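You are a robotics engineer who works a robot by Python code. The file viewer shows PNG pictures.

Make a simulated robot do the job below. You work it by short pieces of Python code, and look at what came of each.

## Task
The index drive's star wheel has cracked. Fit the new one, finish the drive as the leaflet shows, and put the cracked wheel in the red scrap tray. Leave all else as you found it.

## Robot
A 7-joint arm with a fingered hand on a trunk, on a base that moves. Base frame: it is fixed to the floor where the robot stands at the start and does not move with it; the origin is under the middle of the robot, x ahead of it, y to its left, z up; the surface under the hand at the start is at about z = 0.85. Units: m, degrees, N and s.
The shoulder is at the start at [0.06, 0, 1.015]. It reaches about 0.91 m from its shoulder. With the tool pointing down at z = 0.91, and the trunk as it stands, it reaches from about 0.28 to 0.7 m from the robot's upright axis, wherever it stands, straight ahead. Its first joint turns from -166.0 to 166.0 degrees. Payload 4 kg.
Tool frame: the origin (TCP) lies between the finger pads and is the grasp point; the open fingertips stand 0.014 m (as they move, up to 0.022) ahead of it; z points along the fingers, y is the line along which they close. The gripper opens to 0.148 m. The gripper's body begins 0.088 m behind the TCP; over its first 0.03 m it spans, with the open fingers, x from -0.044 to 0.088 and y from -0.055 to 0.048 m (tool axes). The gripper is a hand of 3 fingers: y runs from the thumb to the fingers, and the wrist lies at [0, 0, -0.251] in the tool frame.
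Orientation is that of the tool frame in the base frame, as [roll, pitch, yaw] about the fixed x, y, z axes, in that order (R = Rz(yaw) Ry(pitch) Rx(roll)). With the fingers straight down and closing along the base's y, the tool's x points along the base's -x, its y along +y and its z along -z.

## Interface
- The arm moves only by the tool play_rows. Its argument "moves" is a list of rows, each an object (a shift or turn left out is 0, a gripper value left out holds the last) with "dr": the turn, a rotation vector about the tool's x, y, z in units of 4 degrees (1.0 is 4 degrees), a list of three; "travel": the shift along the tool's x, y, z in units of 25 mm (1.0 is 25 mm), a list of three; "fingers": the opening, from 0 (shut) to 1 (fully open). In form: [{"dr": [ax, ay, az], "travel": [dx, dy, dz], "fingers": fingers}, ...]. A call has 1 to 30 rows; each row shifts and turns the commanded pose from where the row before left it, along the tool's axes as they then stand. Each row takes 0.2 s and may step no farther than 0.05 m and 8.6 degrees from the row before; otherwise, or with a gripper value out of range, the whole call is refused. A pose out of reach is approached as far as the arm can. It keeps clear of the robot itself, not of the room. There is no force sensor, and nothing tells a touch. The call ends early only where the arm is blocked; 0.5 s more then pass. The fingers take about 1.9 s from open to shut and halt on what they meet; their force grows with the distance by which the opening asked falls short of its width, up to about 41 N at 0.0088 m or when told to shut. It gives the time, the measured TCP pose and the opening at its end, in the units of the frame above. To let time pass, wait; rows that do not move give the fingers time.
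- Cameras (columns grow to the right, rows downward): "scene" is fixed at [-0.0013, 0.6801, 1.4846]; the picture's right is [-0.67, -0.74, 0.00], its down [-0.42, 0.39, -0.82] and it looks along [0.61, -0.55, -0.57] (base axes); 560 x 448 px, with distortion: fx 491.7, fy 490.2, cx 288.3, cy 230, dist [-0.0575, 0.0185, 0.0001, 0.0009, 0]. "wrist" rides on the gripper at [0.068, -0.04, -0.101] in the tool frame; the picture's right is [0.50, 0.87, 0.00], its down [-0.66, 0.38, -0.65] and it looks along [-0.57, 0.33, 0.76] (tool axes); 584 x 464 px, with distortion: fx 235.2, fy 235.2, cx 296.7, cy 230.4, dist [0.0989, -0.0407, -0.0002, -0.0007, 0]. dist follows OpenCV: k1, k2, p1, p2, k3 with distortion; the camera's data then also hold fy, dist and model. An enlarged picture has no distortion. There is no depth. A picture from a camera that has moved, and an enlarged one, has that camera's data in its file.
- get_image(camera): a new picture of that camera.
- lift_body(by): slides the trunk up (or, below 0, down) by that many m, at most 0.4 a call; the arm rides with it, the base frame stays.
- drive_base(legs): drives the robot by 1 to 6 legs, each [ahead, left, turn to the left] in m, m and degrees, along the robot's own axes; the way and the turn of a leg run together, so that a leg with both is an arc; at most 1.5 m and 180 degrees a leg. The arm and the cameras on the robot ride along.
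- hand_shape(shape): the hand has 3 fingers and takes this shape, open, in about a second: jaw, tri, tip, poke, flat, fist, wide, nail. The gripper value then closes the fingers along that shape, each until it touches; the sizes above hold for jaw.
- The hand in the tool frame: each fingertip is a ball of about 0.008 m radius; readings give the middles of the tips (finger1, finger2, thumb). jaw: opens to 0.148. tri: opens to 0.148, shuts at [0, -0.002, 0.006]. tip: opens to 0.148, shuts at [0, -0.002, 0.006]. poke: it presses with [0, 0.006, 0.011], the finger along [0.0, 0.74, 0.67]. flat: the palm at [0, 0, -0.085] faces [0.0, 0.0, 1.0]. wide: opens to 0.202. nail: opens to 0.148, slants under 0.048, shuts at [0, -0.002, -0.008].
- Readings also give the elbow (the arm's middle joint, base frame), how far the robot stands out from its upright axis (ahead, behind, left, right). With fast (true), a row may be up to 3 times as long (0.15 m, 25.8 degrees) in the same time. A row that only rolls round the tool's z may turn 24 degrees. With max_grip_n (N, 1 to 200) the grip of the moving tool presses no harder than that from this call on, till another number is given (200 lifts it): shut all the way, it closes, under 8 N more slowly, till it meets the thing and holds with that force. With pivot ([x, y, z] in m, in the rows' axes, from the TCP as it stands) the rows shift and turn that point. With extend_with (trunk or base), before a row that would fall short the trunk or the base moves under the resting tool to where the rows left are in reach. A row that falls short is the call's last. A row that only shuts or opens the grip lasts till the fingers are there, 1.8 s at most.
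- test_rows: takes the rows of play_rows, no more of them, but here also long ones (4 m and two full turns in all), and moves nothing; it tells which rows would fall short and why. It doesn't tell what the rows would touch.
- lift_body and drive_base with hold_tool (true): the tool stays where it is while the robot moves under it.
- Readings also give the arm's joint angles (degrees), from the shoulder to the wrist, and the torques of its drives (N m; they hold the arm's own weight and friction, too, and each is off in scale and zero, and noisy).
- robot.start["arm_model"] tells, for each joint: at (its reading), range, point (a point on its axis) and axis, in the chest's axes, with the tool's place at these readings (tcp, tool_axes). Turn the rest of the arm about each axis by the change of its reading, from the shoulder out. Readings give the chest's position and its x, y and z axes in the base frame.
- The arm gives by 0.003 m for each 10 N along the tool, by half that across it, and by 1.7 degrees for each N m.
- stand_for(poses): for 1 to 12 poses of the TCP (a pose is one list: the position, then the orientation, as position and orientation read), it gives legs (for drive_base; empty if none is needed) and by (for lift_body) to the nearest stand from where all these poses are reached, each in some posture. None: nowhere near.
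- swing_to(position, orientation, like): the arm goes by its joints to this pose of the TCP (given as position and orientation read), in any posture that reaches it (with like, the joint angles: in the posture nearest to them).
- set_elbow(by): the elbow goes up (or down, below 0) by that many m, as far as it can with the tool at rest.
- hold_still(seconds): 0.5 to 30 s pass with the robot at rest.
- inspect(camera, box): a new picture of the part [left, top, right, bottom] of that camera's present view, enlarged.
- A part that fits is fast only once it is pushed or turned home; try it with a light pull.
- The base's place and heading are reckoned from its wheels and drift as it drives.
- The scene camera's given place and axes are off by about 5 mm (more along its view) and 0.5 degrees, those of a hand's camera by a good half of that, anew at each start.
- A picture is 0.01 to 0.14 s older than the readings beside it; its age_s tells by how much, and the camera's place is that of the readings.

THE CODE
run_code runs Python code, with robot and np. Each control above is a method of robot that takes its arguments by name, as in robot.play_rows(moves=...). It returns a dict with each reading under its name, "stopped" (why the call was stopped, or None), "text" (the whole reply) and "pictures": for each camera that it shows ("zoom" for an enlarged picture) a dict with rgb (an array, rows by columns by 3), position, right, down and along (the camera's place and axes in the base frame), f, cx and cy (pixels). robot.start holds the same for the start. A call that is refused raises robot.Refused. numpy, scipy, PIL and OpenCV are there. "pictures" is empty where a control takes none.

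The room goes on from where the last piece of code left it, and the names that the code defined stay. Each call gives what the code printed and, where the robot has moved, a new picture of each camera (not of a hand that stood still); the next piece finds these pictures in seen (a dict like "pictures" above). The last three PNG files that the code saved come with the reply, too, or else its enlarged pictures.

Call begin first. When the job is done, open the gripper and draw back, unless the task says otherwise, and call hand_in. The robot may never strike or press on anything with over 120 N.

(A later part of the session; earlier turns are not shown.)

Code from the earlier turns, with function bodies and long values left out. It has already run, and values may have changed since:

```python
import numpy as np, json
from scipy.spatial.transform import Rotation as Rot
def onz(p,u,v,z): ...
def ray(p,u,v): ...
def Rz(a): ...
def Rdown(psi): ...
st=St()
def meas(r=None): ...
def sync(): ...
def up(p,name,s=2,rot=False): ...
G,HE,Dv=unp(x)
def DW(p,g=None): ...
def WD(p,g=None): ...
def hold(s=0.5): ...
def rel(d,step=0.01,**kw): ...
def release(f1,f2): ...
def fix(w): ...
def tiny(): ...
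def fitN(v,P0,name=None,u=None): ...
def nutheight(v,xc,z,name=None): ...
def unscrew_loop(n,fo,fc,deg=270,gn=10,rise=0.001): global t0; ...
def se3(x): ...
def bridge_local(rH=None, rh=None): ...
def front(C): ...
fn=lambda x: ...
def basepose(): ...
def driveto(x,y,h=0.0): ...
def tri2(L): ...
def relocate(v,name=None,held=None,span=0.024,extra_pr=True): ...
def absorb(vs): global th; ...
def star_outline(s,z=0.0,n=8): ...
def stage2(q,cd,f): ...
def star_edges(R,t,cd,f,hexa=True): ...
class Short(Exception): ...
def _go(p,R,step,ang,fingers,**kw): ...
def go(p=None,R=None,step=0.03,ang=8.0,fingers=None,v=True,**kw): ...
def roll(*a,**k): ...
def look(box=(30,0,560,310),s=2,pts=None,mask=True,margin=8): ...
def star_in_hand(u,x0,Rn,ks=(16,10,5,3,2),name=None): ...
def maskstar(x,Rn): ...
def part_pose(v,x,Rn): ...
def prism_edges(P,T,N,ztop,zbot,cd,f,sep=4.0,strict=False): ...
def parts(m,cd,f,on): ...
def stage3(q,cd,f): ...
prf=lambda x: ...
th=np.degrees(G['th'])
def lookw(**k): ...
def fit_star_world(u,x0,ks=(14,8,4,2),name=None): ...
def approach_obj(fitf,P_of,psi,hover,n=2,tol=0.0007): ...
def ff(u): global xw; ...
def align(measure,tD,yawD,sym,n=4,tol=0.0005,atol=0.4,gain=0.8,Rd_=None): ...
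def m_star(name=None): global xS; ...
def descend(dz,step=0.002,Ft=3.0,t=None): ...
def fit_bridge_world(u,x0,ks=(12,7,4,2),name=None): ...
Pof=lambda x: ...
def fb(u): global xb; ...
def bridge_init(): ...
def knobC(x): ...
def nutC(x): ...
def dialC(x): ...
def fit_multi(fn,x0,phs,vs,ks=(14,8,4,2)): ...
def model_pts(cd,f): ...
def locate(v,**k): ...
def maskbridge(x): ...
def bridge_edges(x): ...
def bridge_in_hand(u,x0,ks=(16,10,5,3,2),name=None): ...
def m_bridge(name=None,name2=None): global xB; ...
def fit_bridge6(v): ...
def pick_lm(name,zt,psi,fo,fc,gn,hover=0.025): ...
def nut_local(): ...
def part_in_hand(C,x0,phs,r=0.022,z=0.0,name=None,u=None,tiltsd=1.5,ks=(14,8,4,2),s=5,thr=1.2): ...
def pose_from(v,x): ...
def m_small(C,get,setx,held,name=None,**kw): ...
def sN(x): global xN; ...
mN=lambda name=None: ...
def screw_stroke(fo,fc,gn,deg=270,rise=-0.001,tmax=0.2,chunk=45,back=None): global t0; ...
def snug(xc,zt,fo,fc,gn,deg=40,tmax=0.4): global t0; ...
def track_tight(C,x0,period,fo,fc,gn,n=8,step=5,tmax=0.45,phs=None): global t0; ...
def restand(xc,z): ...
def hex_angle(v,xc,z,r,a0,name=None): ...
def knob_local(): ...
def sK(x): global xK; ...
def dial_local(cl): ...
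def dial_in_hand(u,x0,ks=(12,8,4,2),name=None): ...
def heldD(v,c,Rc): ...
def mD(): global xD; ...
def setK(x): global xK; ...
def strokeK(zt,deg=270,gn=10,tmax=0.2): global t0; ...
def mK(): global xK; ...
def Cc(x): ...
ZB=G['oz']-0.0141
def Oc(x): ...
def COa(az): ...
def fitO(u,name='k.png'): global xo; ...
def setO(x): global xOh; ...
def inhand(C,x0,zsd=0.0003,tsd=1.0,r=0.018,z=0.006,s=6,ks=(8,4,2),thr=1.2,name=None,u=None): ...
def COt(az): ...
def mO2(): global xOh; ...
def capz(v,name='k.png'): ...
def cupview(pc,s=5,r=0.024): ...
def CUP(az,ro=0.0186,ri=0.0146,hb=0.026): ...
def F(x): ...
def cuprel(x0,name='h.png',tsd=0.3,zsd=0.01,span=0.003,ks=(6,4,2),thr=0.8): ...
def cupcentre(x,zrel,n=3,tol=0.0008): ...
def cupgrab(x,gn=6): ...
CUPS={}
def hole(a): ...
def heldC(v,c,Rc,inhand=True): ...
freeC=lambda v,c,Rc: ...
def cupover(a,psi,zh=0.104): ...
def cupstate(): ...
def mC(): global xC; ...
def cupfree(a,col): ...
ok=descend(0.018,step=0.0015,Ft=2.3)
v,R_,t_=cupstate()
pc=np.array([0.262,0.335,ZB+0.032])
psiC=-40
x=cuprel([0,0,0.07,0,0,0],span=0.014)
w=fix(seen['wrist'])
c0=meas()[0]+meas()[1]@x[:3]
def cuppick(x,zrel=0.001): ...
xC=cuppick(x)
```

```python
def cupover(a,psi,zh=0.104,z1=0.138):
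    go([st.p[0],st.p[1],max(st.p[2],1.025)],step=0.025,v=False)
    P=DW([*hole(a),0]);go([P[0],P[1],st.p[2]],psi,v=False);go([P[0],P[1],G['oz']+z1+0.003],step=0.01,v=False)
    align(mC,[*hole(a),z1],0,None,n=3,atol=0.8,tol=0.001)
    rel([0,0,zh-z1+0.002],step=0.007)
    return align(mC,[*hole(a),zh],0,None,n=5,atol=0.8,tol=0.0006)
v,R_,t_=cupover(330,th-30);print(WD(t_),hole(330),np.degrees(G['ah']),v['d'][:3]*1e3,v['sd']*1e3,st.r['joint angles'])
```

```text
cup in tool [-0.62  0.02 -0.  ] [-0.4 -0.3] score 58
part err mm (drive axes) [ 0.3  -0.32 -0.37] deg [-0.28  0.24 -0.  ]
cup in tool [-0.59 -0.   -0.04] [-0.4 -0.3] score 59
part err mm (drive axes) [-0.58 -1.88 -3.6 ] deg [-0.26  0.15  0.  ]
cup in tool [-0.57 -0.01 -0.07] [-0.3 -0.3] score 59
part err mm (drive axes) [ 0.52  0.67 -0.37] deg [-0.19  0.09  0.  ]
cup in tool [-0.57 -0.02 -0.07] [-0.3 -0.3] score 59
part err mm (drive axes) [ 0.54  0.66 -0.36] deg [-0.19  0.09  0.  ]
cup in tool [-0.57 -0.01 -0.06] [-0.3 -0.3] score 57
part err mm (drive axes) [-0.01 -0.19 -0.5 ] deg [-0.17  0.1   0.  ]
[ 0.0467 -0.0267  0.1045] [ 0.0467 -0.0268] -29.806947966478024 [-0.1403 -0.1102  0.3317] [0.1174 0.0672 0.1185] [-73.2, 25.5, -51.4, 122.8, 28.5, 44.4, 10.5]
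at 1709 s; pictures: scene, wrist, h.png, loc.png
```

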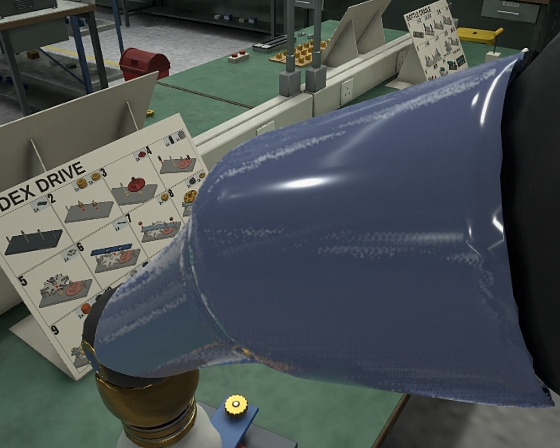

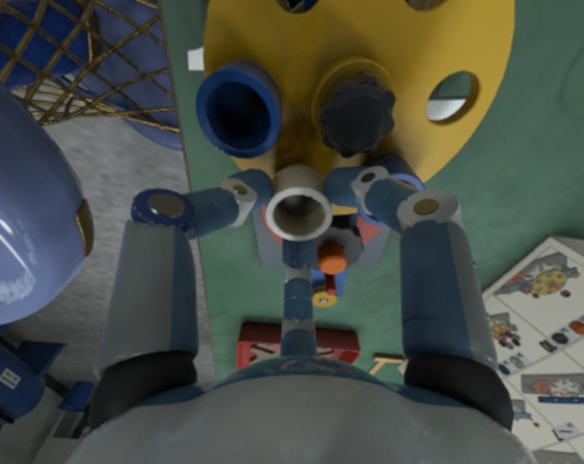

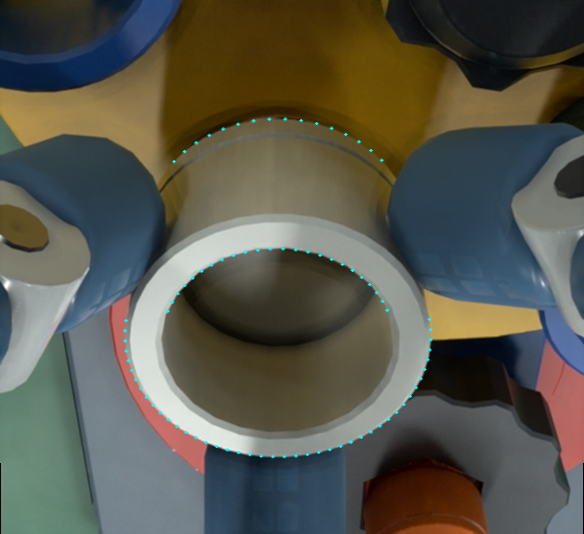

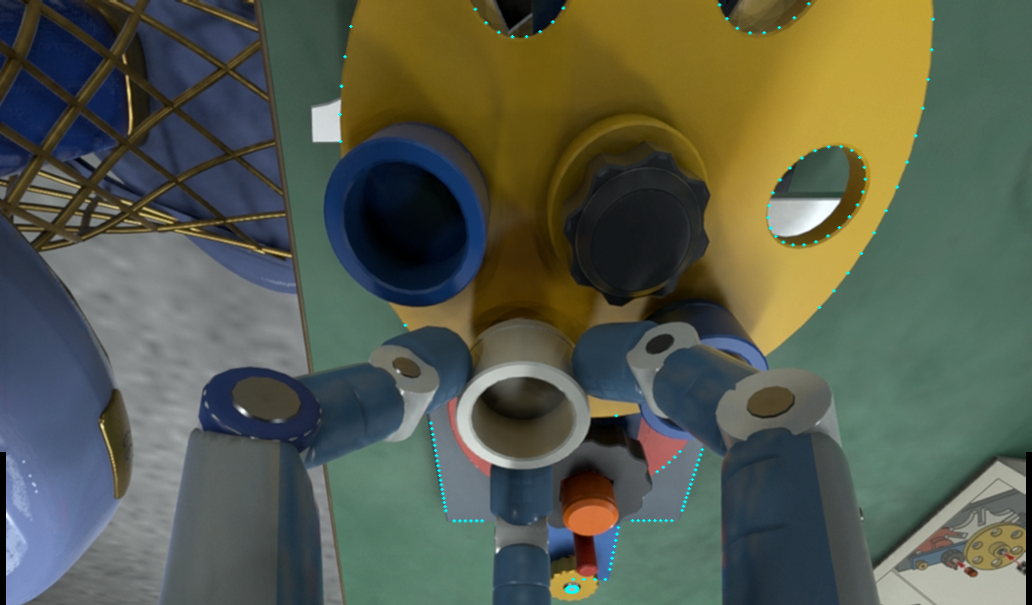

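```python
def cupfree(a,col,f2=0.29):
    rel([0,0,0.001]);release(0.255,f2);CUPS[a]=col
    go(st.p+[0,0,0.008],step=0.003,v=False);hold()
    v=locate(look(),held=freeC,pr=False,name='loc.png');x0=np.r_[v['R'].T@(DW([*hole(a),0.0902])-v['p']),0,0,0]
    x=cuprel(x0,tsd=3,span=0,ks=(8,5,3,2));R_,t_=pose_from(v,x)
    print('free rim',WD(t_),'tilt',np.round(R_[:,2]@Rz(th),3),'hole',hole(a),'ah',np.degrees(G['ah']))
    go(st.p+[0,0,0.02],step=0.007,v=False);go([st.p[0],st.p[1],1.025],step=0.02,v=False)
ok=descend(0.0155,step=0.0015,Ft=2.5);print(ok)
v,R_,t_=cupstate()
if WD(t_)[2]<0.0915: cupfree(330,'white')
```

```text
0.9662 [0.2517 0.5947 0.9672] [ 1.2  0.9 -2.9] 0.0356
   0.9647 [0.2515 0.594  0.9658] [ 1.8  0.6 -3.5] 0.0352
   0.9632 [0.2508 0.5945 0.9642] [ 1.5  0.7 -2.8] 0.0344
   0.9617 [0.2514 0.5951 0.9632] [ 1.5  0.4 -2.8] 0.0344
   0.9602 [0.2512 0.5944 0.961 ] [ 1.4  0.7 -1.9] 0.0344
   0.9587 [0.2523 0.5946 0.9591] [ 1.5  0.6 -2.2] 0.0344
   0.9572 [0.2511 0.5944 0.9575] [ 1.5  0.6 -2.3] 0.0343
   0.9557 [0.2509 0.5966 0.9552] [ 1.4  0.6 -2.1] 0.0339
   0.9542 [0.251  0.5961 0.9554] [ 1.1 -0.2  0.1] 0.0339
   0.9532 [0.2524 0.5957 0.9538] [ 1.7  0.4 -1.5] 0.0344
True
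cup in tool [-1.07  0.85 -0.28] [-0.2 -1.4] score 57
rim [ 0.0471 -0.0264  0.0894] tilt [ 0.008 -0.008  1.   ] tcp [ 0.0457 -0.0266  0.0891] [ 1.4 -0.1 -1.4]
cup in tool [-0.43 -0.26  7.58] [-0.1 -0.1] score 66
free rim [ 0.0469 -0.0258  0.091 ] tilt [-0.002 -0.002  1.   ] hole [ 0.0471 -0.0261] ah -28.96662930313466
at 1722 s; pictures: scene, wrist, loc.png, h.png
```

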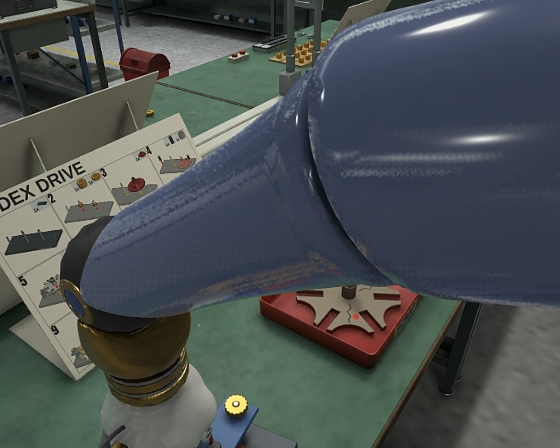

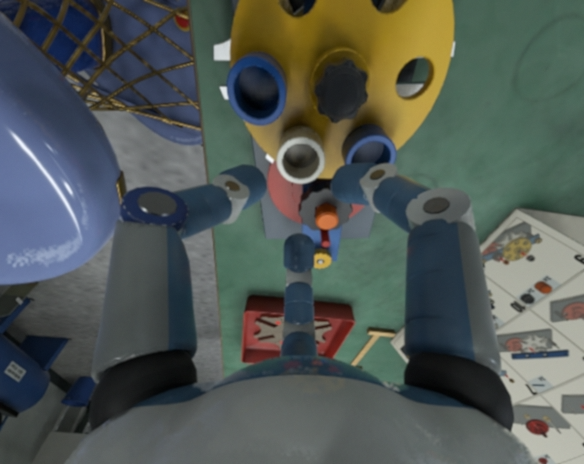

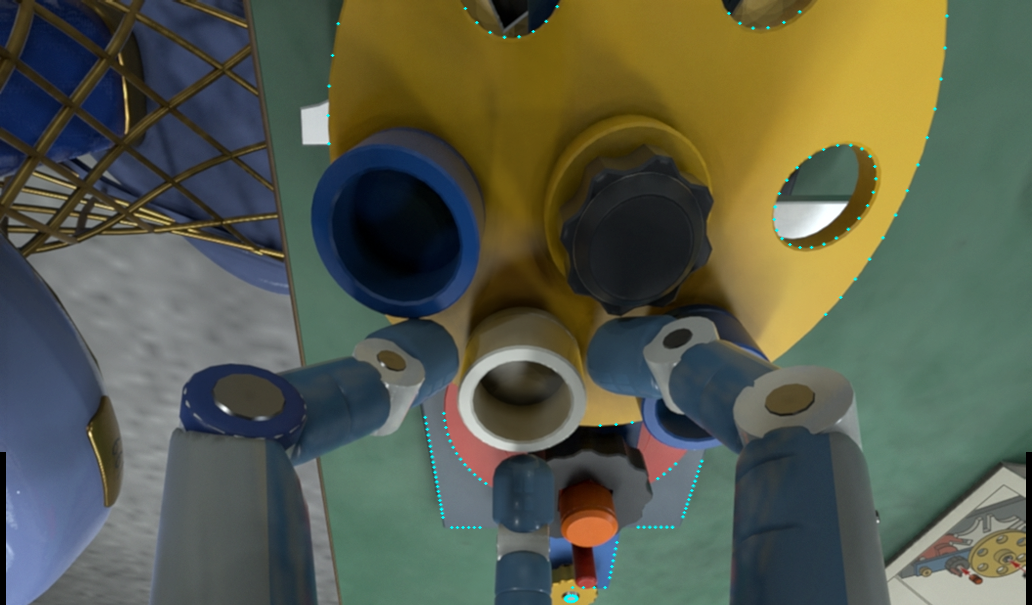

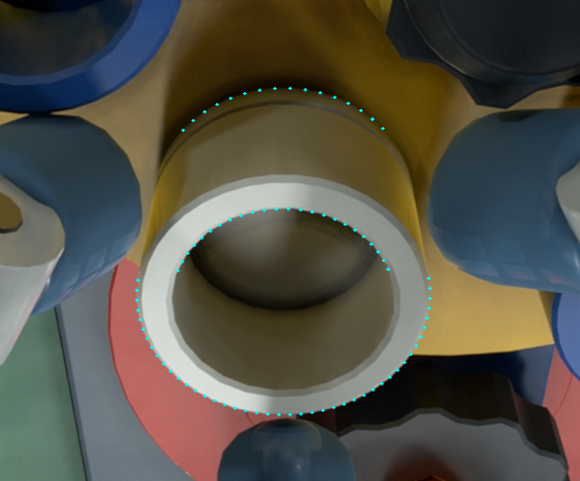

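```python
go([st.p[0],st.p[1],1.07],v=False)
go([0.36,0.80,1.07],-40,fingers=1.0);hold();wA=fix(robot.get_image(camera='wrist')['pictures']['wrist']);up(wA,'a.png',2)
go([0.25,0.88,1.10],50);hold();wB=fix(robot.get_image(camera='wrist')['pictures']['wrist']);up(wB,'b.png',2)
go([0.10,0.88,1.10],100);hold();wC=fix(robot.get_image(camera='wrist')['pictures']['wrist']);up(wC,'c.png',2)
```

```text
t 1724.7 p [0.3576 0.7994 1.0666] psi -39.9 z [ 0.0054 -0.0045 -1.    ] err mm [-2.4 -0.5 -3.4] w 0.1479 stop None
t 1728.0 p [0.249  0.8809 1.0992] psi 50.1 z [ 0.0042 -0.0058 -1.    ] err mm [-0.9  1.  -0.9] w 0.1479 stop None
t 1730.4 p [0.1004 0.8792 1.0978] psi 100.1 z [ 0.0029 -0.0066 -1.    ] err mm [ 0.4 -0.8 -2.1] w 0.1479 stop None
at 1731 s; pictures: scene, wrist, a.png, b.png, c.png
```

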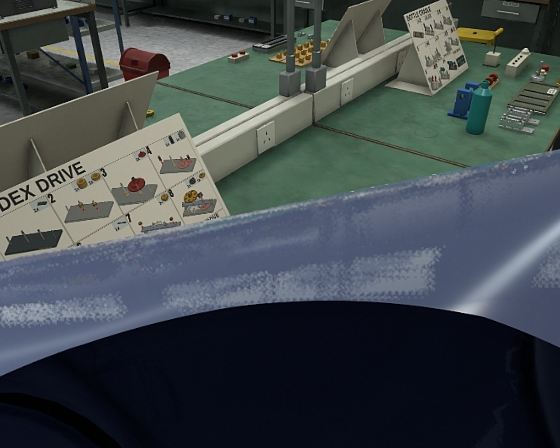

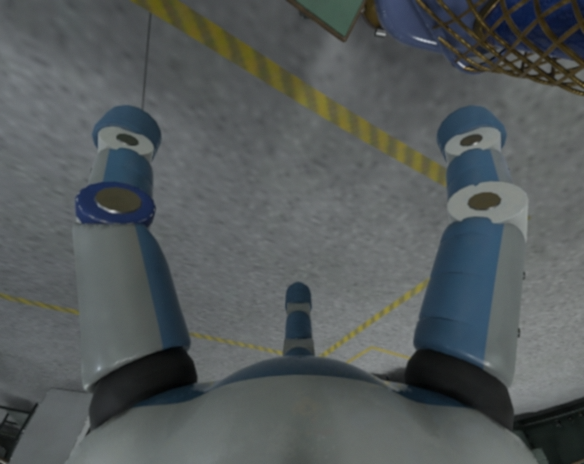

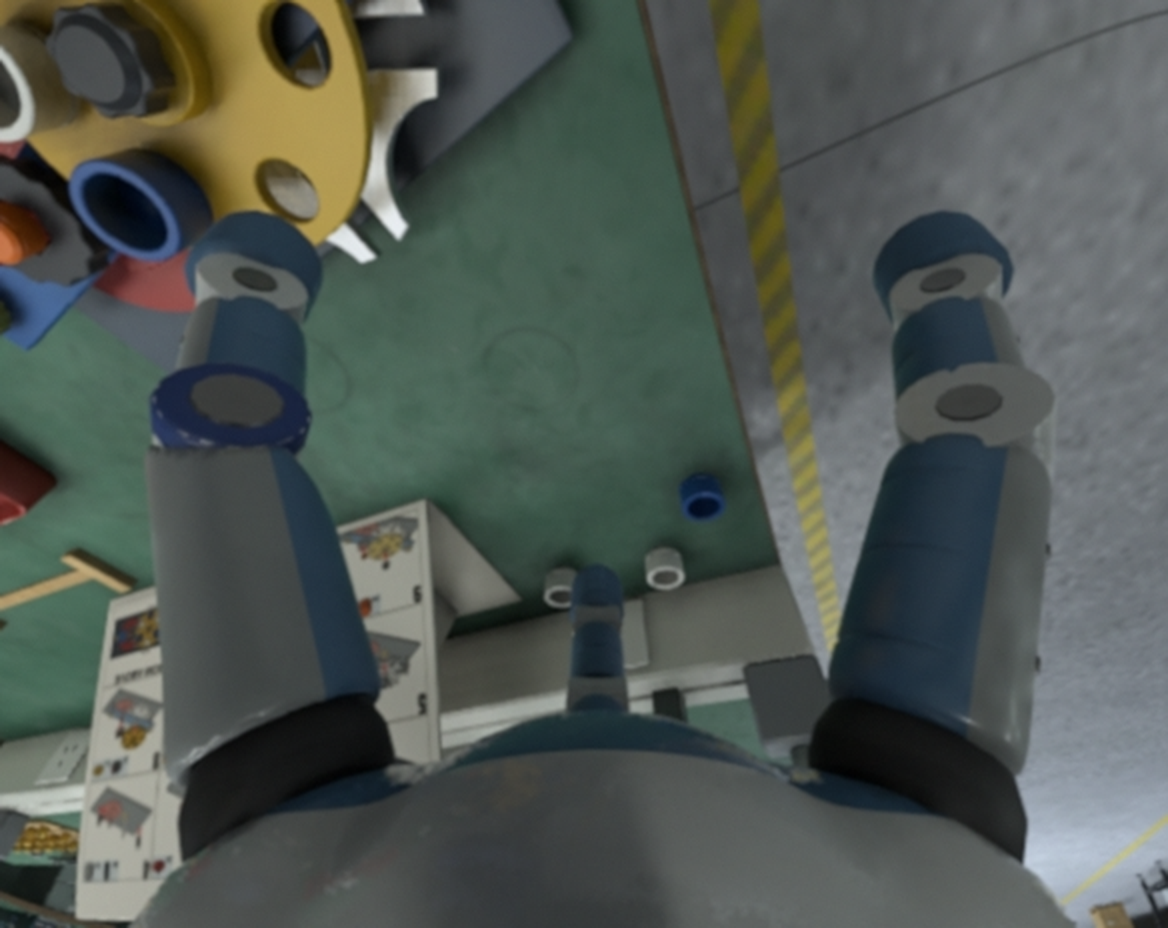

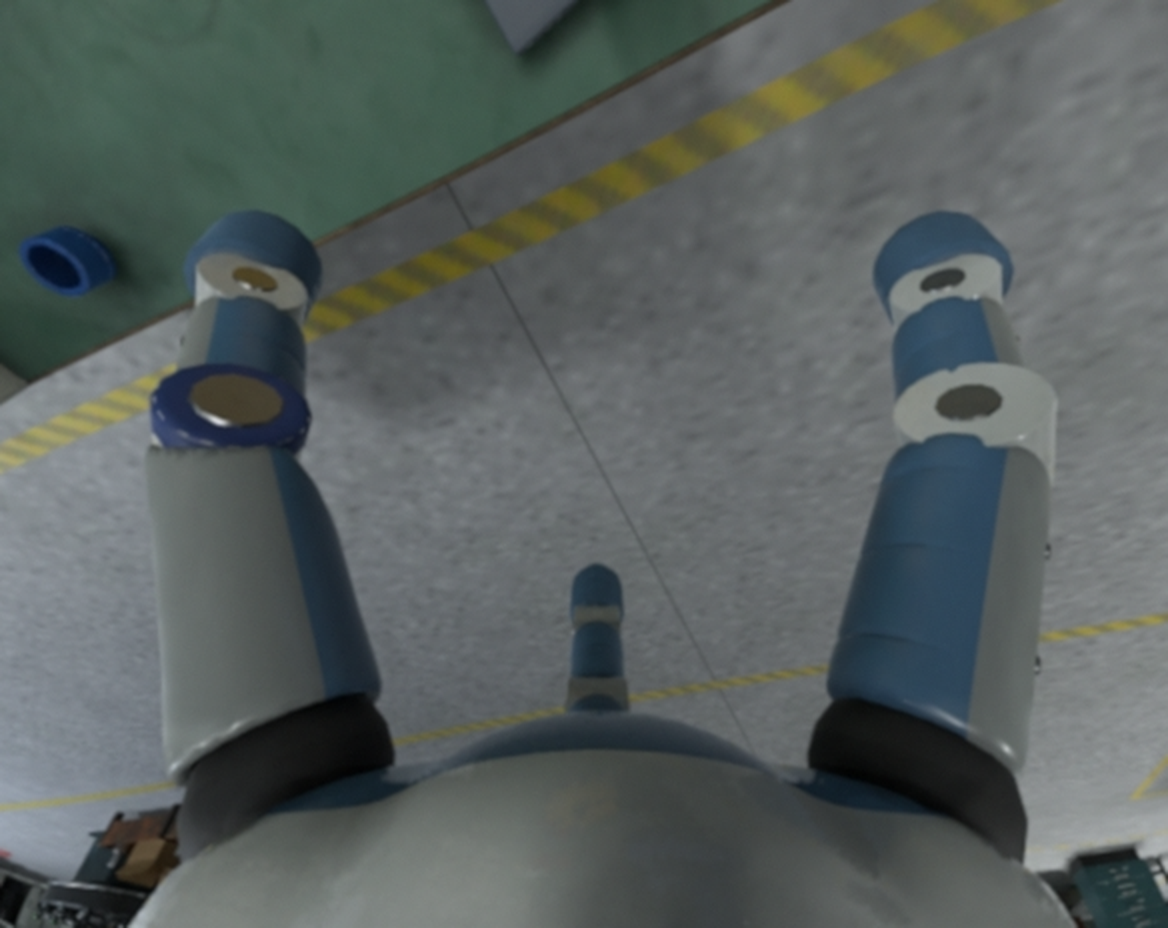

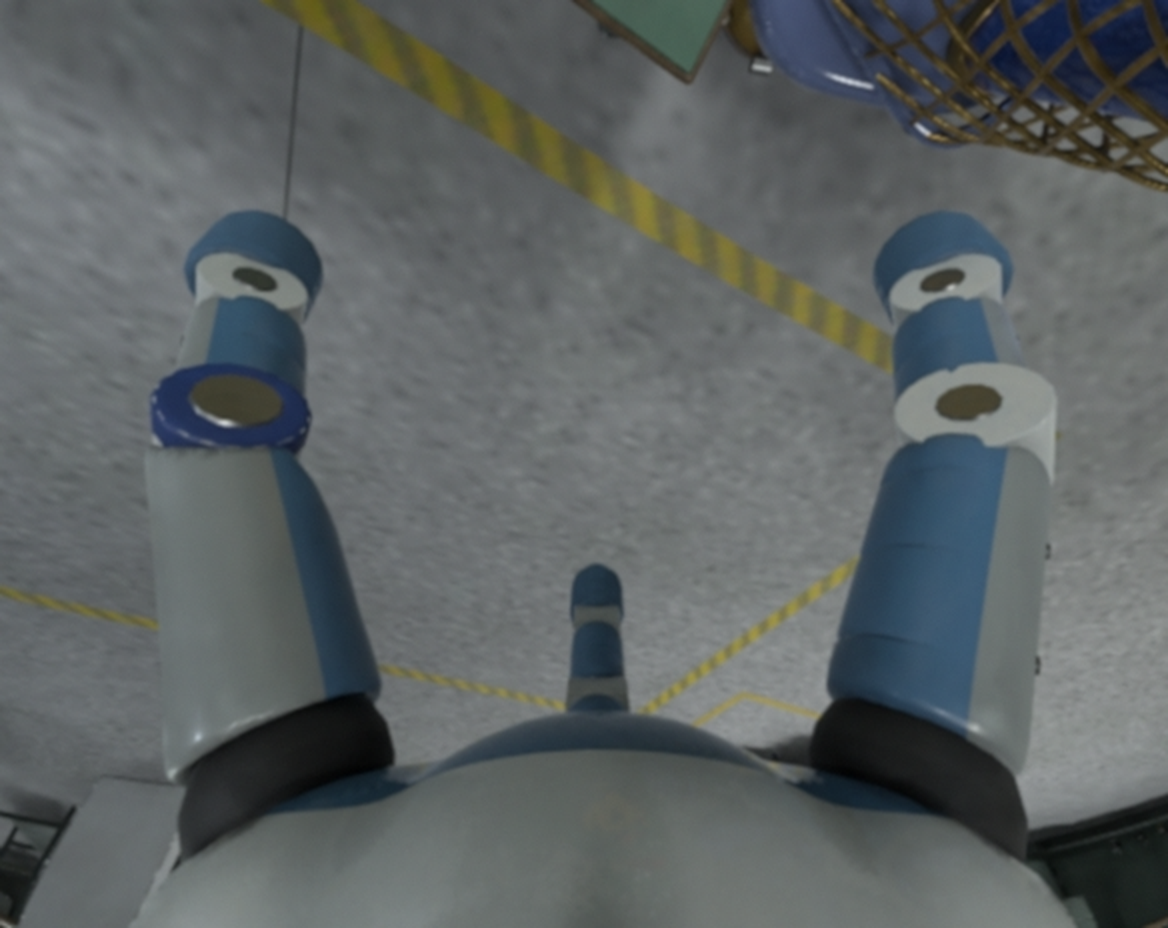

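```python
def at(w,a,b,z): return onz(w,a/2-0.25,b/2-0.25,z)
B=lambda q:np.round([0.973*q[0]+0.231*q[1],-0.231*q[0]+0.973*q[1]],3)
for nm,(w,a,b,z) in dict(blue=(wA,703,507,0.882),white1=(wA,665,576,0.882),white2=(wA,563,594,0.882),trunkL=(wA,780,565,0.85),trunkR=(wA,450,637,0.85),edge1=(wA,645,10,0.85),edge2=(wA,750,440,0.85),leafFL=(wA,427,501,0.85),leafBL=(wA,521,601,0.85),postb=(wA,745,665,0.93),postb2=(wA,815,655,0.93),edge3=(wB,785,2,0.85),edge4=(wB,30,383,0.85),corner=(wC,690,82,0.85),blueB=(wB,52,266,0.882)).items():
    q=at(w,a,b,z);print(nm,q,B(q))
print(B(basepose()),B(DW([0,0,0])),st.r['stands out'],st.r['elbow'])
r=robot.get_image(camera='wrist');tiny()
```

```text
blue [0.5999 0.853  0.882 ] [0.781 0.691]
white1 [0.6985 0.8112 0.882 ] [0.867 0.628]
white2 [0.7126 0.6996 0.882 ] [0.855 0.516]
trunkL [0.744  0.9373 0.85  ] [0.94 0.74]
trunkR [0.8303 0.5183 0.85  ] [0.928 0.313]
edge1 [0.2771 0.8372 0.85  ] [0.463 0.751]
edge2 [0.5565 0.8994 0.85  ] [0.749 0.747]
leafFL [0.5797 0.5921 0.85  ] [0.701 0.442]
leafBL [0.7661 0.6333 0.85  ] [0.892 0.439]
postb [0.8016 0.8819 0.93  ] [0.984 0.673]
postb2 [0.7884 0.9509 0.93  ] [0.987 0.743]
edge3 [0.1366 0.8092 0.85  ] [0.32  0.756]
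edge4 [0.7414 0.938  0.85  ] [0.938 0.741]
corner [0.0967 0.7994 0.85  ] [0.279 0.755]
blueB [0.6013 0.8532 0.882 ] [0.782 0.691]
[-0.037  0.438] [0.401 0.571] [0.317, 0.339, 0.537, 0.289] [-0.0231, 0.5884, 1.4224]
at 1731 s; pictures: none, as the robot has not moved
```

```python
go([0.22,0.70,1.11],30,fingers=0.38,v=False);go([0.25,0.42,1.11],0)
r=robot.lift_body(by=-0.12,hold_tool=True);st.r=r;hold();sync();print(r['stopped'],r['chest position'],st.r['elbow'],st.r['stands out'],st.r['joint angles'])
Wb=lambda d,a:np.array([0.973*d-0.231*a,0.231*d+0.973*a])
r=driveto(*Wb(-0.16,0.55),-0.9)
r=driveto(*Wb(-0.16,1.26),-0.9);print(st.r['stands out'])
```

```text
t 1735.9 p [0.2506 0.42   1.1115] psi 0.1 z [ 0.0052  0.0052 -1.    ] err mm [0.6 0.1 1.6] w 0.0564 stop None
None [-0.134, 0.4201, 1.0154] [-0.0732, 0.3819, 1.3509] [0.452, 0.339, 0.316, 0.289] [-50.9, -9.3, -43.3, 101.3, -6.3, 85.2, -82.7]
base [-0.2757  0.5031 -1.2   ] None [0.1087 0.5043 1.1104]
base [-0.4529  1.2104 -1.1   ] None [-0.0695  1.2082  1.1105]
[0.452, 0.329, 0.316, 0.284]
at 1747 s; pictures: scene, wrist
```

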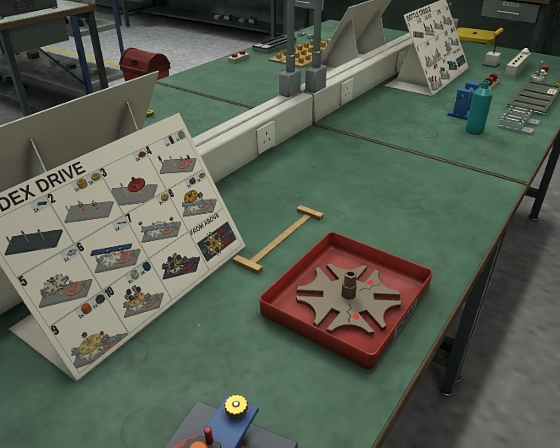

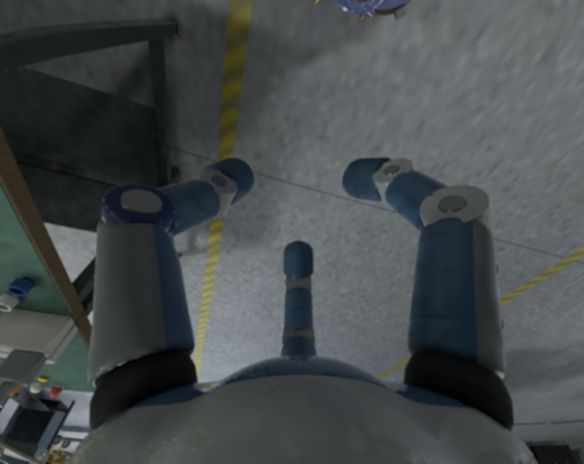

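```python
r=driveto(*Wb(0.58,1.28),-1.0)
r=driveto(*Wb(0.58,1.28),-76.6);print(st.r['stands out'],B(basepose()),B(meas()[0]))
hold();w=fix(robot.get_image(camera='wrist')['pictures']['wrist']);up(w,'a.png',2)
```

```text
base [ 0.2543  1.3781 -0.8   ] None [0.6397 1.3778 1.1115]
base [  0.2639   1.3733 -76.3   ] None [0.3639 0.9981 1.1102]
[0.452, 0.318, 0.316, 0.299] [0.574 1.275] [0.585 0.887]
at 1757 s; pictures: scene, wrist, a.png
```

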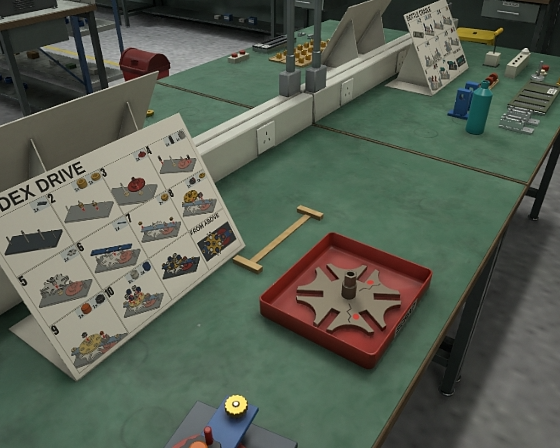

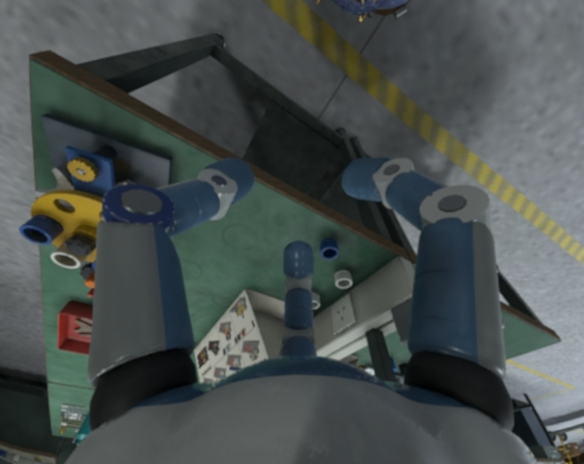

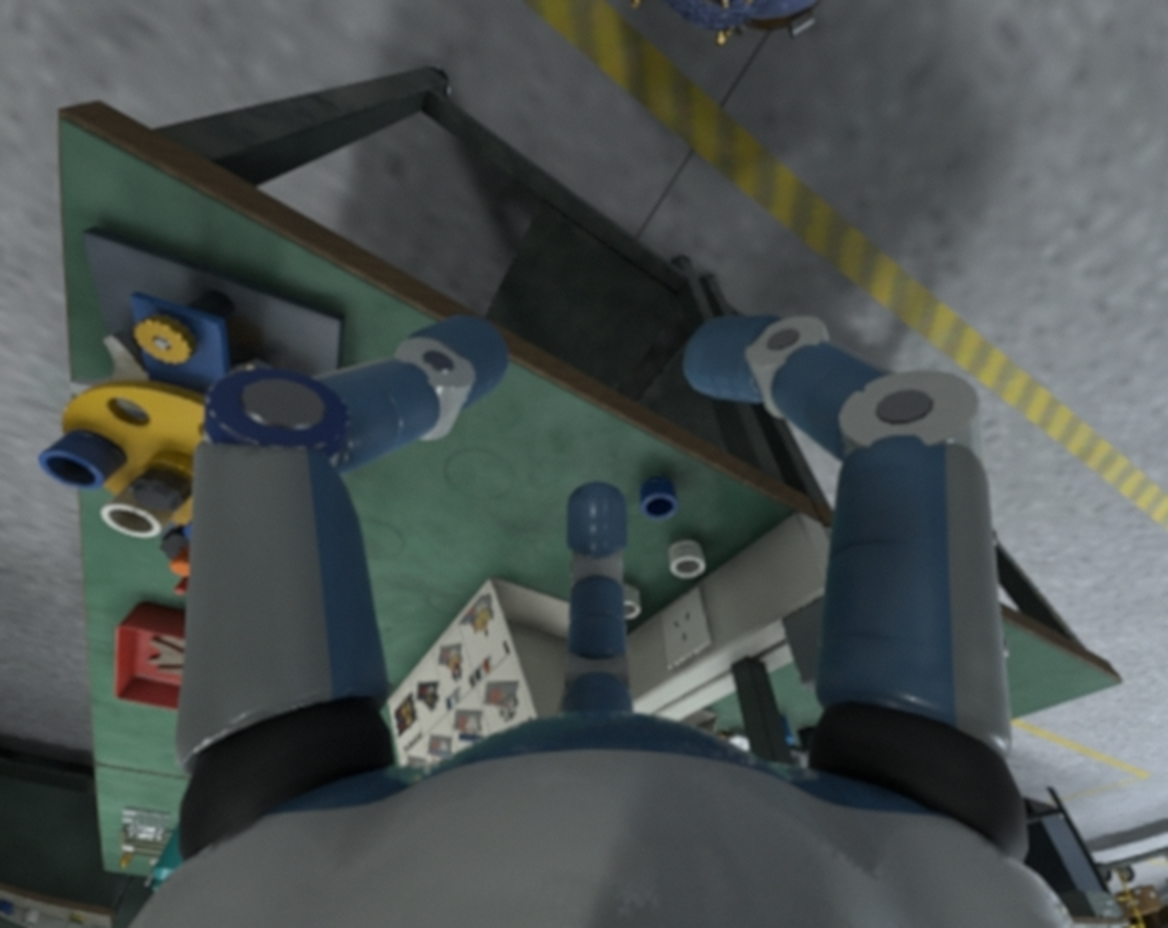

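```python
for nm,(a,b,z) in dict(corner=(62,112,0.85),edge=(600,405,0.85),edge2=(800,510,0.85),blue=(658,505,0.882),white1=(687,566,0.882),leafFL=(490,580,0.85),leg=(435,75,0.0)).items():
    q=at(w,a,b,z);print(nm,q,B(q))
# camera looks along azimuth psi+30, 40.5 deg off the tool axis; aim it level towards the cups
azv=np.degrees(np.arctan2(*(Wb(0.9,0.55)-meas()[0][:2])[::-1]));print(azv)
go(st.p+[0,0,0.04],azv-30,fingers=1.0,v=False)
ax=Rz(azv)@[0,-1,0];Rt=Rot.from_rotvec(np.radians(45)*ax).as_matrix()@Rdown(azv-30)
Rs=st.R.copy();go(R=Rt);hold();w2=fix(robot.get_image(camera='wrist')['pictures']['wrist']);up(w2,'a.png',2);print(w2['along'],w2['position'])
go(R=Rs,fingers=0.38,v=False)
```

```text
corner [0.1034 0.7987 0.85  ] [0.285 0.753]
edge [0.4865 0.8792 0.85  ] [0.676 0.743]
edge2 [0.7455 0.9359 0.85  ] [0.942 0.738]
blue [0.6005 0.8493 0.882 ] [0.78  0.688]
white1 [0.7023 0.8065 0.882 ] [0.87  0.622]
leafFL [0.5805 0.5815 0.85  ] [0.699 0.432]
leg [0.1328 0.7858 0.    ] [0.311 0.734]
-33.54717699263059
t 1760.3 p [0.3641 0.9968 1.1517] psi -55.6 z [ 0.5915 -0.388  -0.7069] err mm [ 0.3 -1.4  1.5] w 0.1469 stop None
[ 0.8296 -0.5541 -0.0681] [0.2535 1.0703 1.1678]
at 1763 s; pictures: scene, wrist, a.png
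```

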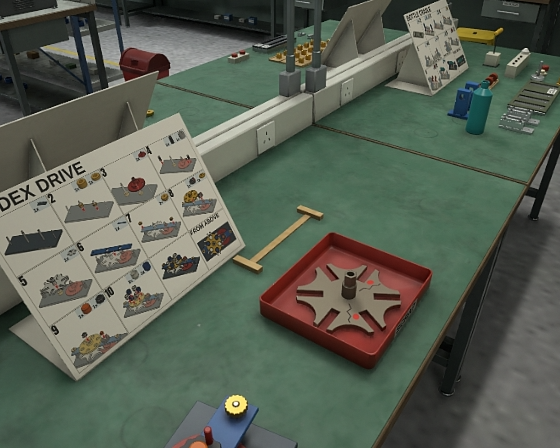

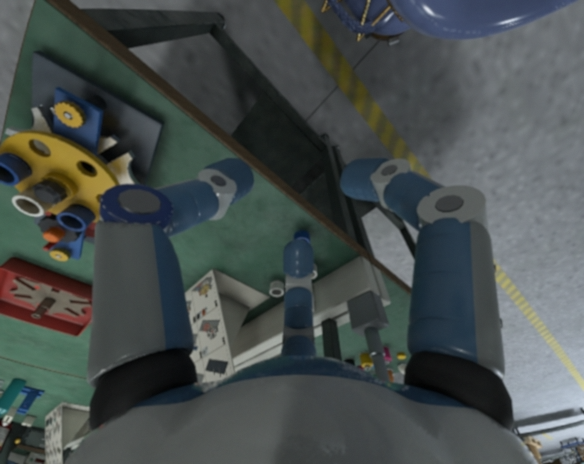

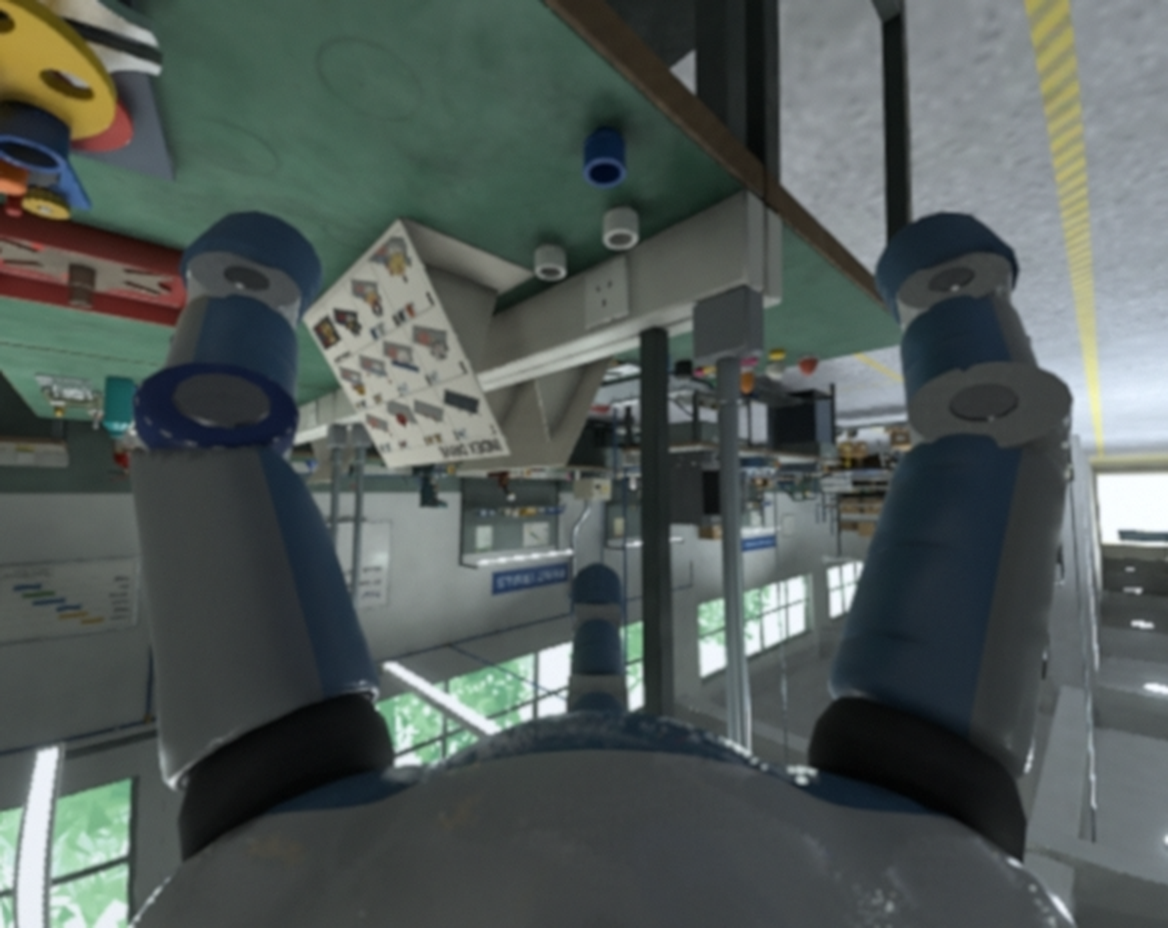

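```python
def onplane(w,a,b,n,d):
    o,r=ray(w,a/2-0.25,b/2-0.25);n=np.array(n);q=o+r*(d-n@o)/(n@r);return np.r_[B(q),round(q[2],3)]
nA=[-0.231,0.973,0];nD=[0.973,0.231,0]
print('leaf FL',B(at(w2,399,220,0.85)),'base back',B(at(w2,534,275,0.85)),'strut back',B(at(w2,495,305,0.85)))
a0=B(at(w2,399,220,0.85))[1]
print('leaf top',onplane(w2,510,455,nA,a0))
d0=B(at(w2,640,247,0.85))[0];print('trunk',d0,onplane(w2,640,316,nD,d0),onplane(w2,560,352,nD,d0))
zt=onplane(w2,640,316,nD,d0)[2]
print('pole',B(at(w2,655,329,zt)),'box',B(at(w2,693,305,zt)),B(at(w2,748,288,zt)))
for nm,a,b in(('blue',605,171),('w1',620,237),('w2',550,269)): print(nm,B(at(w2,a,b,0.882)))
go(st.p+[0,0,-0.03],-46,v=False)
r=driveto(*Wb(0.60,1.10),-76.6);print(B(basepose()),B(meas()[0]),st.r['stands out'])
```

```text
leaf FL [0.699 0.433] base back [0.89  0.431] strut back [0.906 0.297]
leaf top [0.848 0.433 1.115]
trunk 0.946 [0.946 0.585 0.939] [0.946 0.42  0.949]
pole [0.998 0.567] box [0.969 0.651] [0.976 0.718]
blue [0.782 0.689]
w1 [0.868 0.625]
w2 [0.856 0.513]
base [  0.3322   1.2063 -76.7   ] None [0.4252 0.8332 1.1194]
[0.602 1.097] [0.606 0.712] [0.433, 0.341, 0.316, 0.299]
at 1767 s; pictures: scene, wrist
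```

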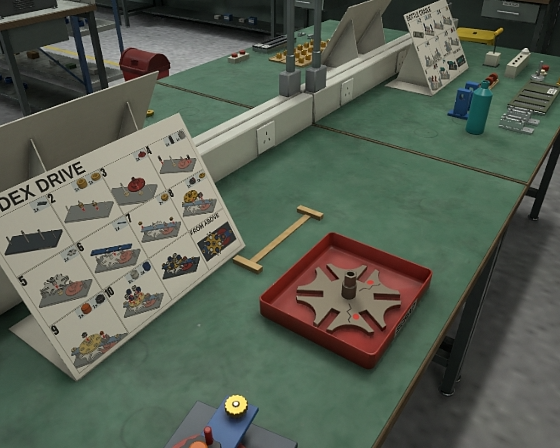

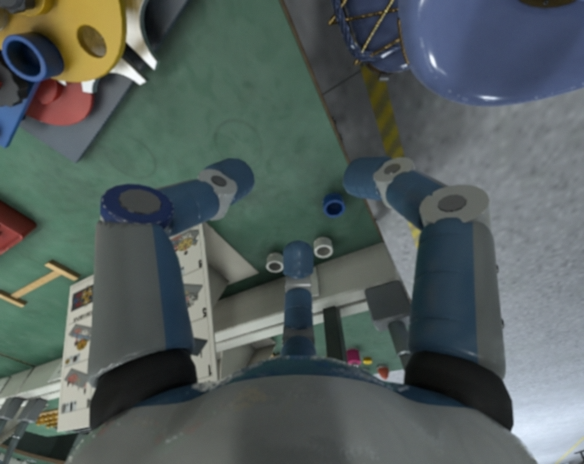

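```python
print(st.r['joint angles'])
P=DW([0,0,0]);go([P[0],P[1],1.07],-8,fingers=0.5);go([P[0],P[1],1.04],step=0.015,v=False);hold()
v=relocate(look(),name='loc.png',held=freeC);print(G['ox'],G['oy'],th,np.degrees(G['ah']),st.r['joint angles'])
```

```text
[-52.9, -9.1, -45.0, 99.4, -6.5, 87.4, -111.4]
t 1769.1 p [0.2586 0.6471 1.0715] psi -8.1 z [ 0.002   0.0015 -1.    ] err mm [ 0.2 -0.7  1.6] w 0.0744 stop None
[938.1624   0.003   -0.006    0.    ] [822.596    0.003   -0.0045   0.5   ]
edges 301/493, med |r| 0.45 px
seen-read [-0.6 -0.4 -0.7] [ 0.02 -0.23 -0.03] sd [0.2  0.16 0.13] | seen-cmd [-0.24 -2.64  1.79] [-0.   -0.53 -0.11]
drive at [0.2619 0.6424 0.8643] -67.64659209032627
edges 303/493, med |r| 0.46 px
seen-read [ 0.1  0.  -0.7] [ 0.02 -0.17  0.01] sd [0.18 0.15 0.13] | seen-cmd [ 0.46 -2.19  1.81] [-0.01 -0.48 -0.07]
0.2618893058353783 0.6423640385334054 -67.64659209032627 -29.426388944523758 [42.0, 29.1, 30.0, 70.8, -13.9, 83.6, -172.2]
at 1771 s; pictures: scene, wrist, loc.png
```

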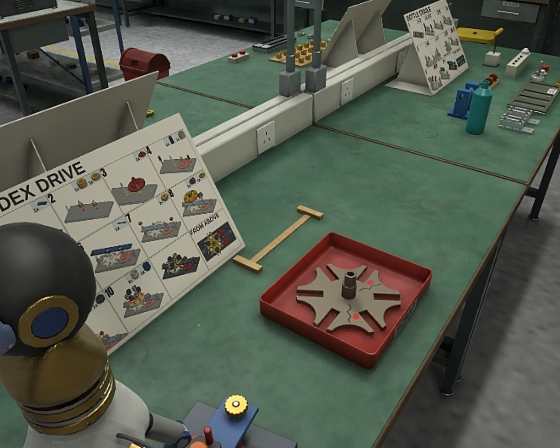

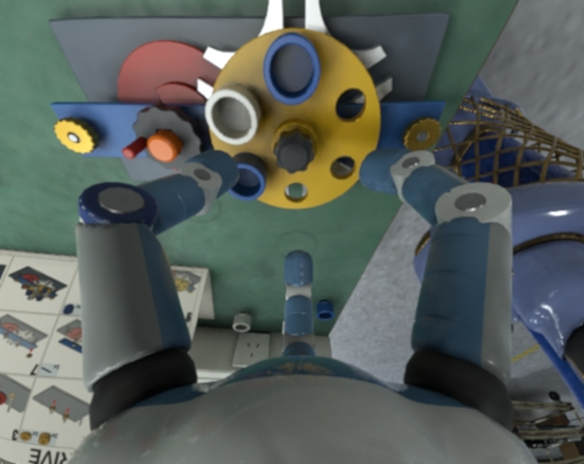

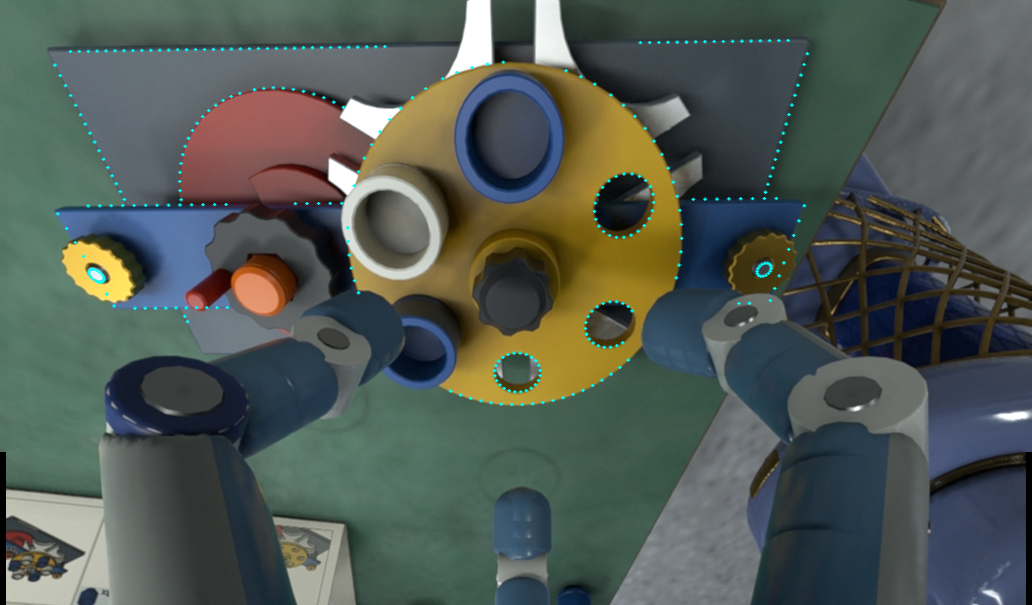

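```python
pc=np.r_[Wb(0.782,0.688),ZB+0.032];psiC=-77
go([0.40,0.75,1.04],psiC,fingers=0.38,v=False);go([pc[0],pc[1],1.03],v=False);go(pc+[0,0,0.07],step=0.015);hold()
x=cuprel([0,0,0.07,0,0,0],span=0.012);print(st.r['joint angles'],st.r['elbow'],B(st.r['elbow']))
```

```text
t 1776.9 p [0.6031 0.8504 0.9527] psi -77.0 z [ 0.0008 -0.0034 -1.    ] err mm [1.2 0.3 0.4] w 0.0576 stop None
cup in tool [-2.63  0.17 71.49] [ 0.  -0.2] score 82
[4.8, 12.8, 37.0, 110.5, -9.0, 59.4, -53.7] [0.3841, 1.0488, 1.3376] [0.616 0.932]
at 1777 s; pictures: scene, wrist, h.png
```

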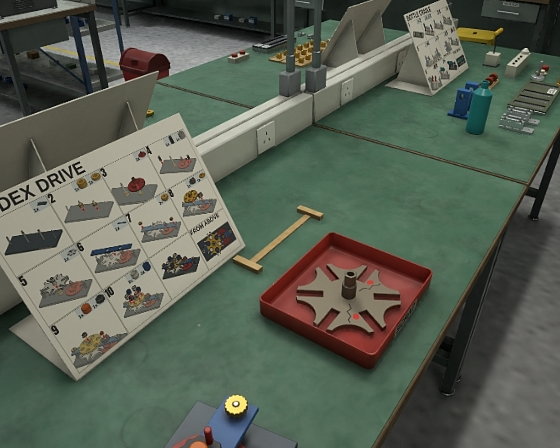

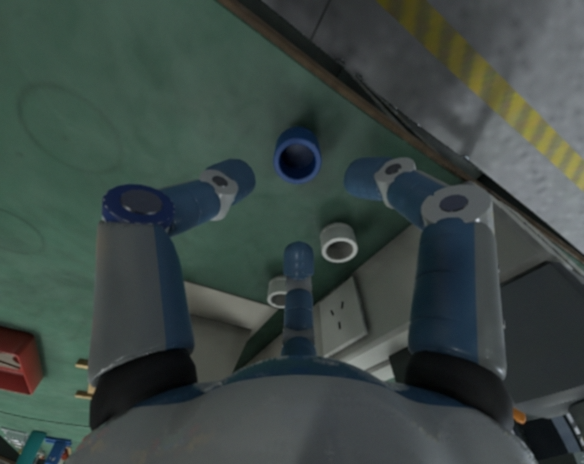

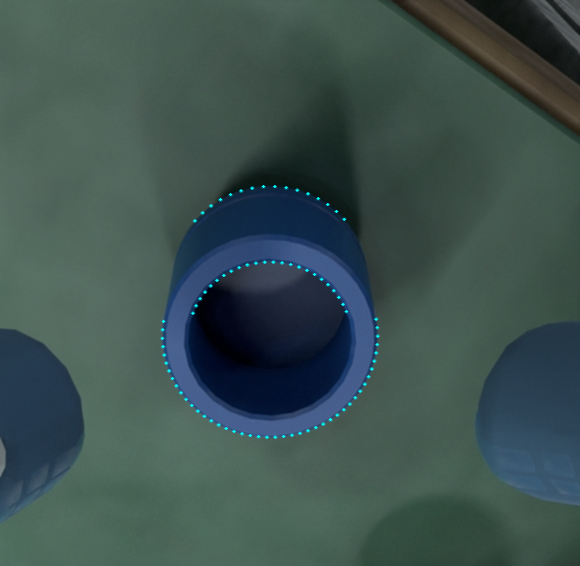

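```python
wBlue=fix(seen['wrist'])
xC=cuppick(x,0.0);zC=xC[2]
v,R_,t_=cupover(150,th);print(WD(t_),hole(150),np.degrees(G['ah']),v['d'][:3]*1e3,v['sd']*1e3,st.r['joint angles'])
```

```text
cup in tool [ 1.38 -0.9  26.53] [ 0.2 -0.2] score 74
cup in tool [-0.27  0.13 23.31] [ 0.2 -0.1] score 74
cup in tool [-0.71  1.31  4.33] [ 0.1 -0. ] score 68
cup in tool [ 0.15  0.65 -0.92] [ 0.1 -0. ] score 66
w 0.0324 r [24.9 23.9 24.1] z [6.4 5.8 5.6] [-0.2 -0.1 -0.4]
w 0.0324 r [24.9 23.9 24.1] z [6.4 5.8 5.6]
cup in tool [ 0.33  0.73 -1.32] [-0.5  0.9] score 45
cup in tool [-0.06  1.44 -1.69] [0.7 0.1] score 45
part err mm (drive axes) [-1.82 -1.07 -6.72] deg [0.36 0.01 0.  ]
cup in tool [-0.06  1.46 -1.7 ] [0.6 0.2] score 48
part err mm (drive axes) [-0.59  0.31  0.48] deg [0.35 0.09 0.  ]
cup in tool [ 0.05  1.45 -1.83] [ 0.5 -0.1] score 52
part err mm (drive axes) [-0.63 -1.37 -1.77] deg [ 0.28 -0.13 -0.  ]
cup in tool [ 0.05  1.43 -1.84] [ 0.5 -0.2] score 51
part err mm (drive axes) [-0.21  0.08 -0.52] deg [ 0.21 -0.24 -0.  ]
[-0.0468  0.0262  0.1045] [-0.047   0.0262] -29.078144431276534 [ 0.3342  0.201  -1.0197] [0.0798 0.0871 0.1324] [39.5, 21.1, 20.9, 94.4, -8.0, 66.0, -115.5]
at 1800 s; pictures: scene, wrist, h.png, loc.png
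```

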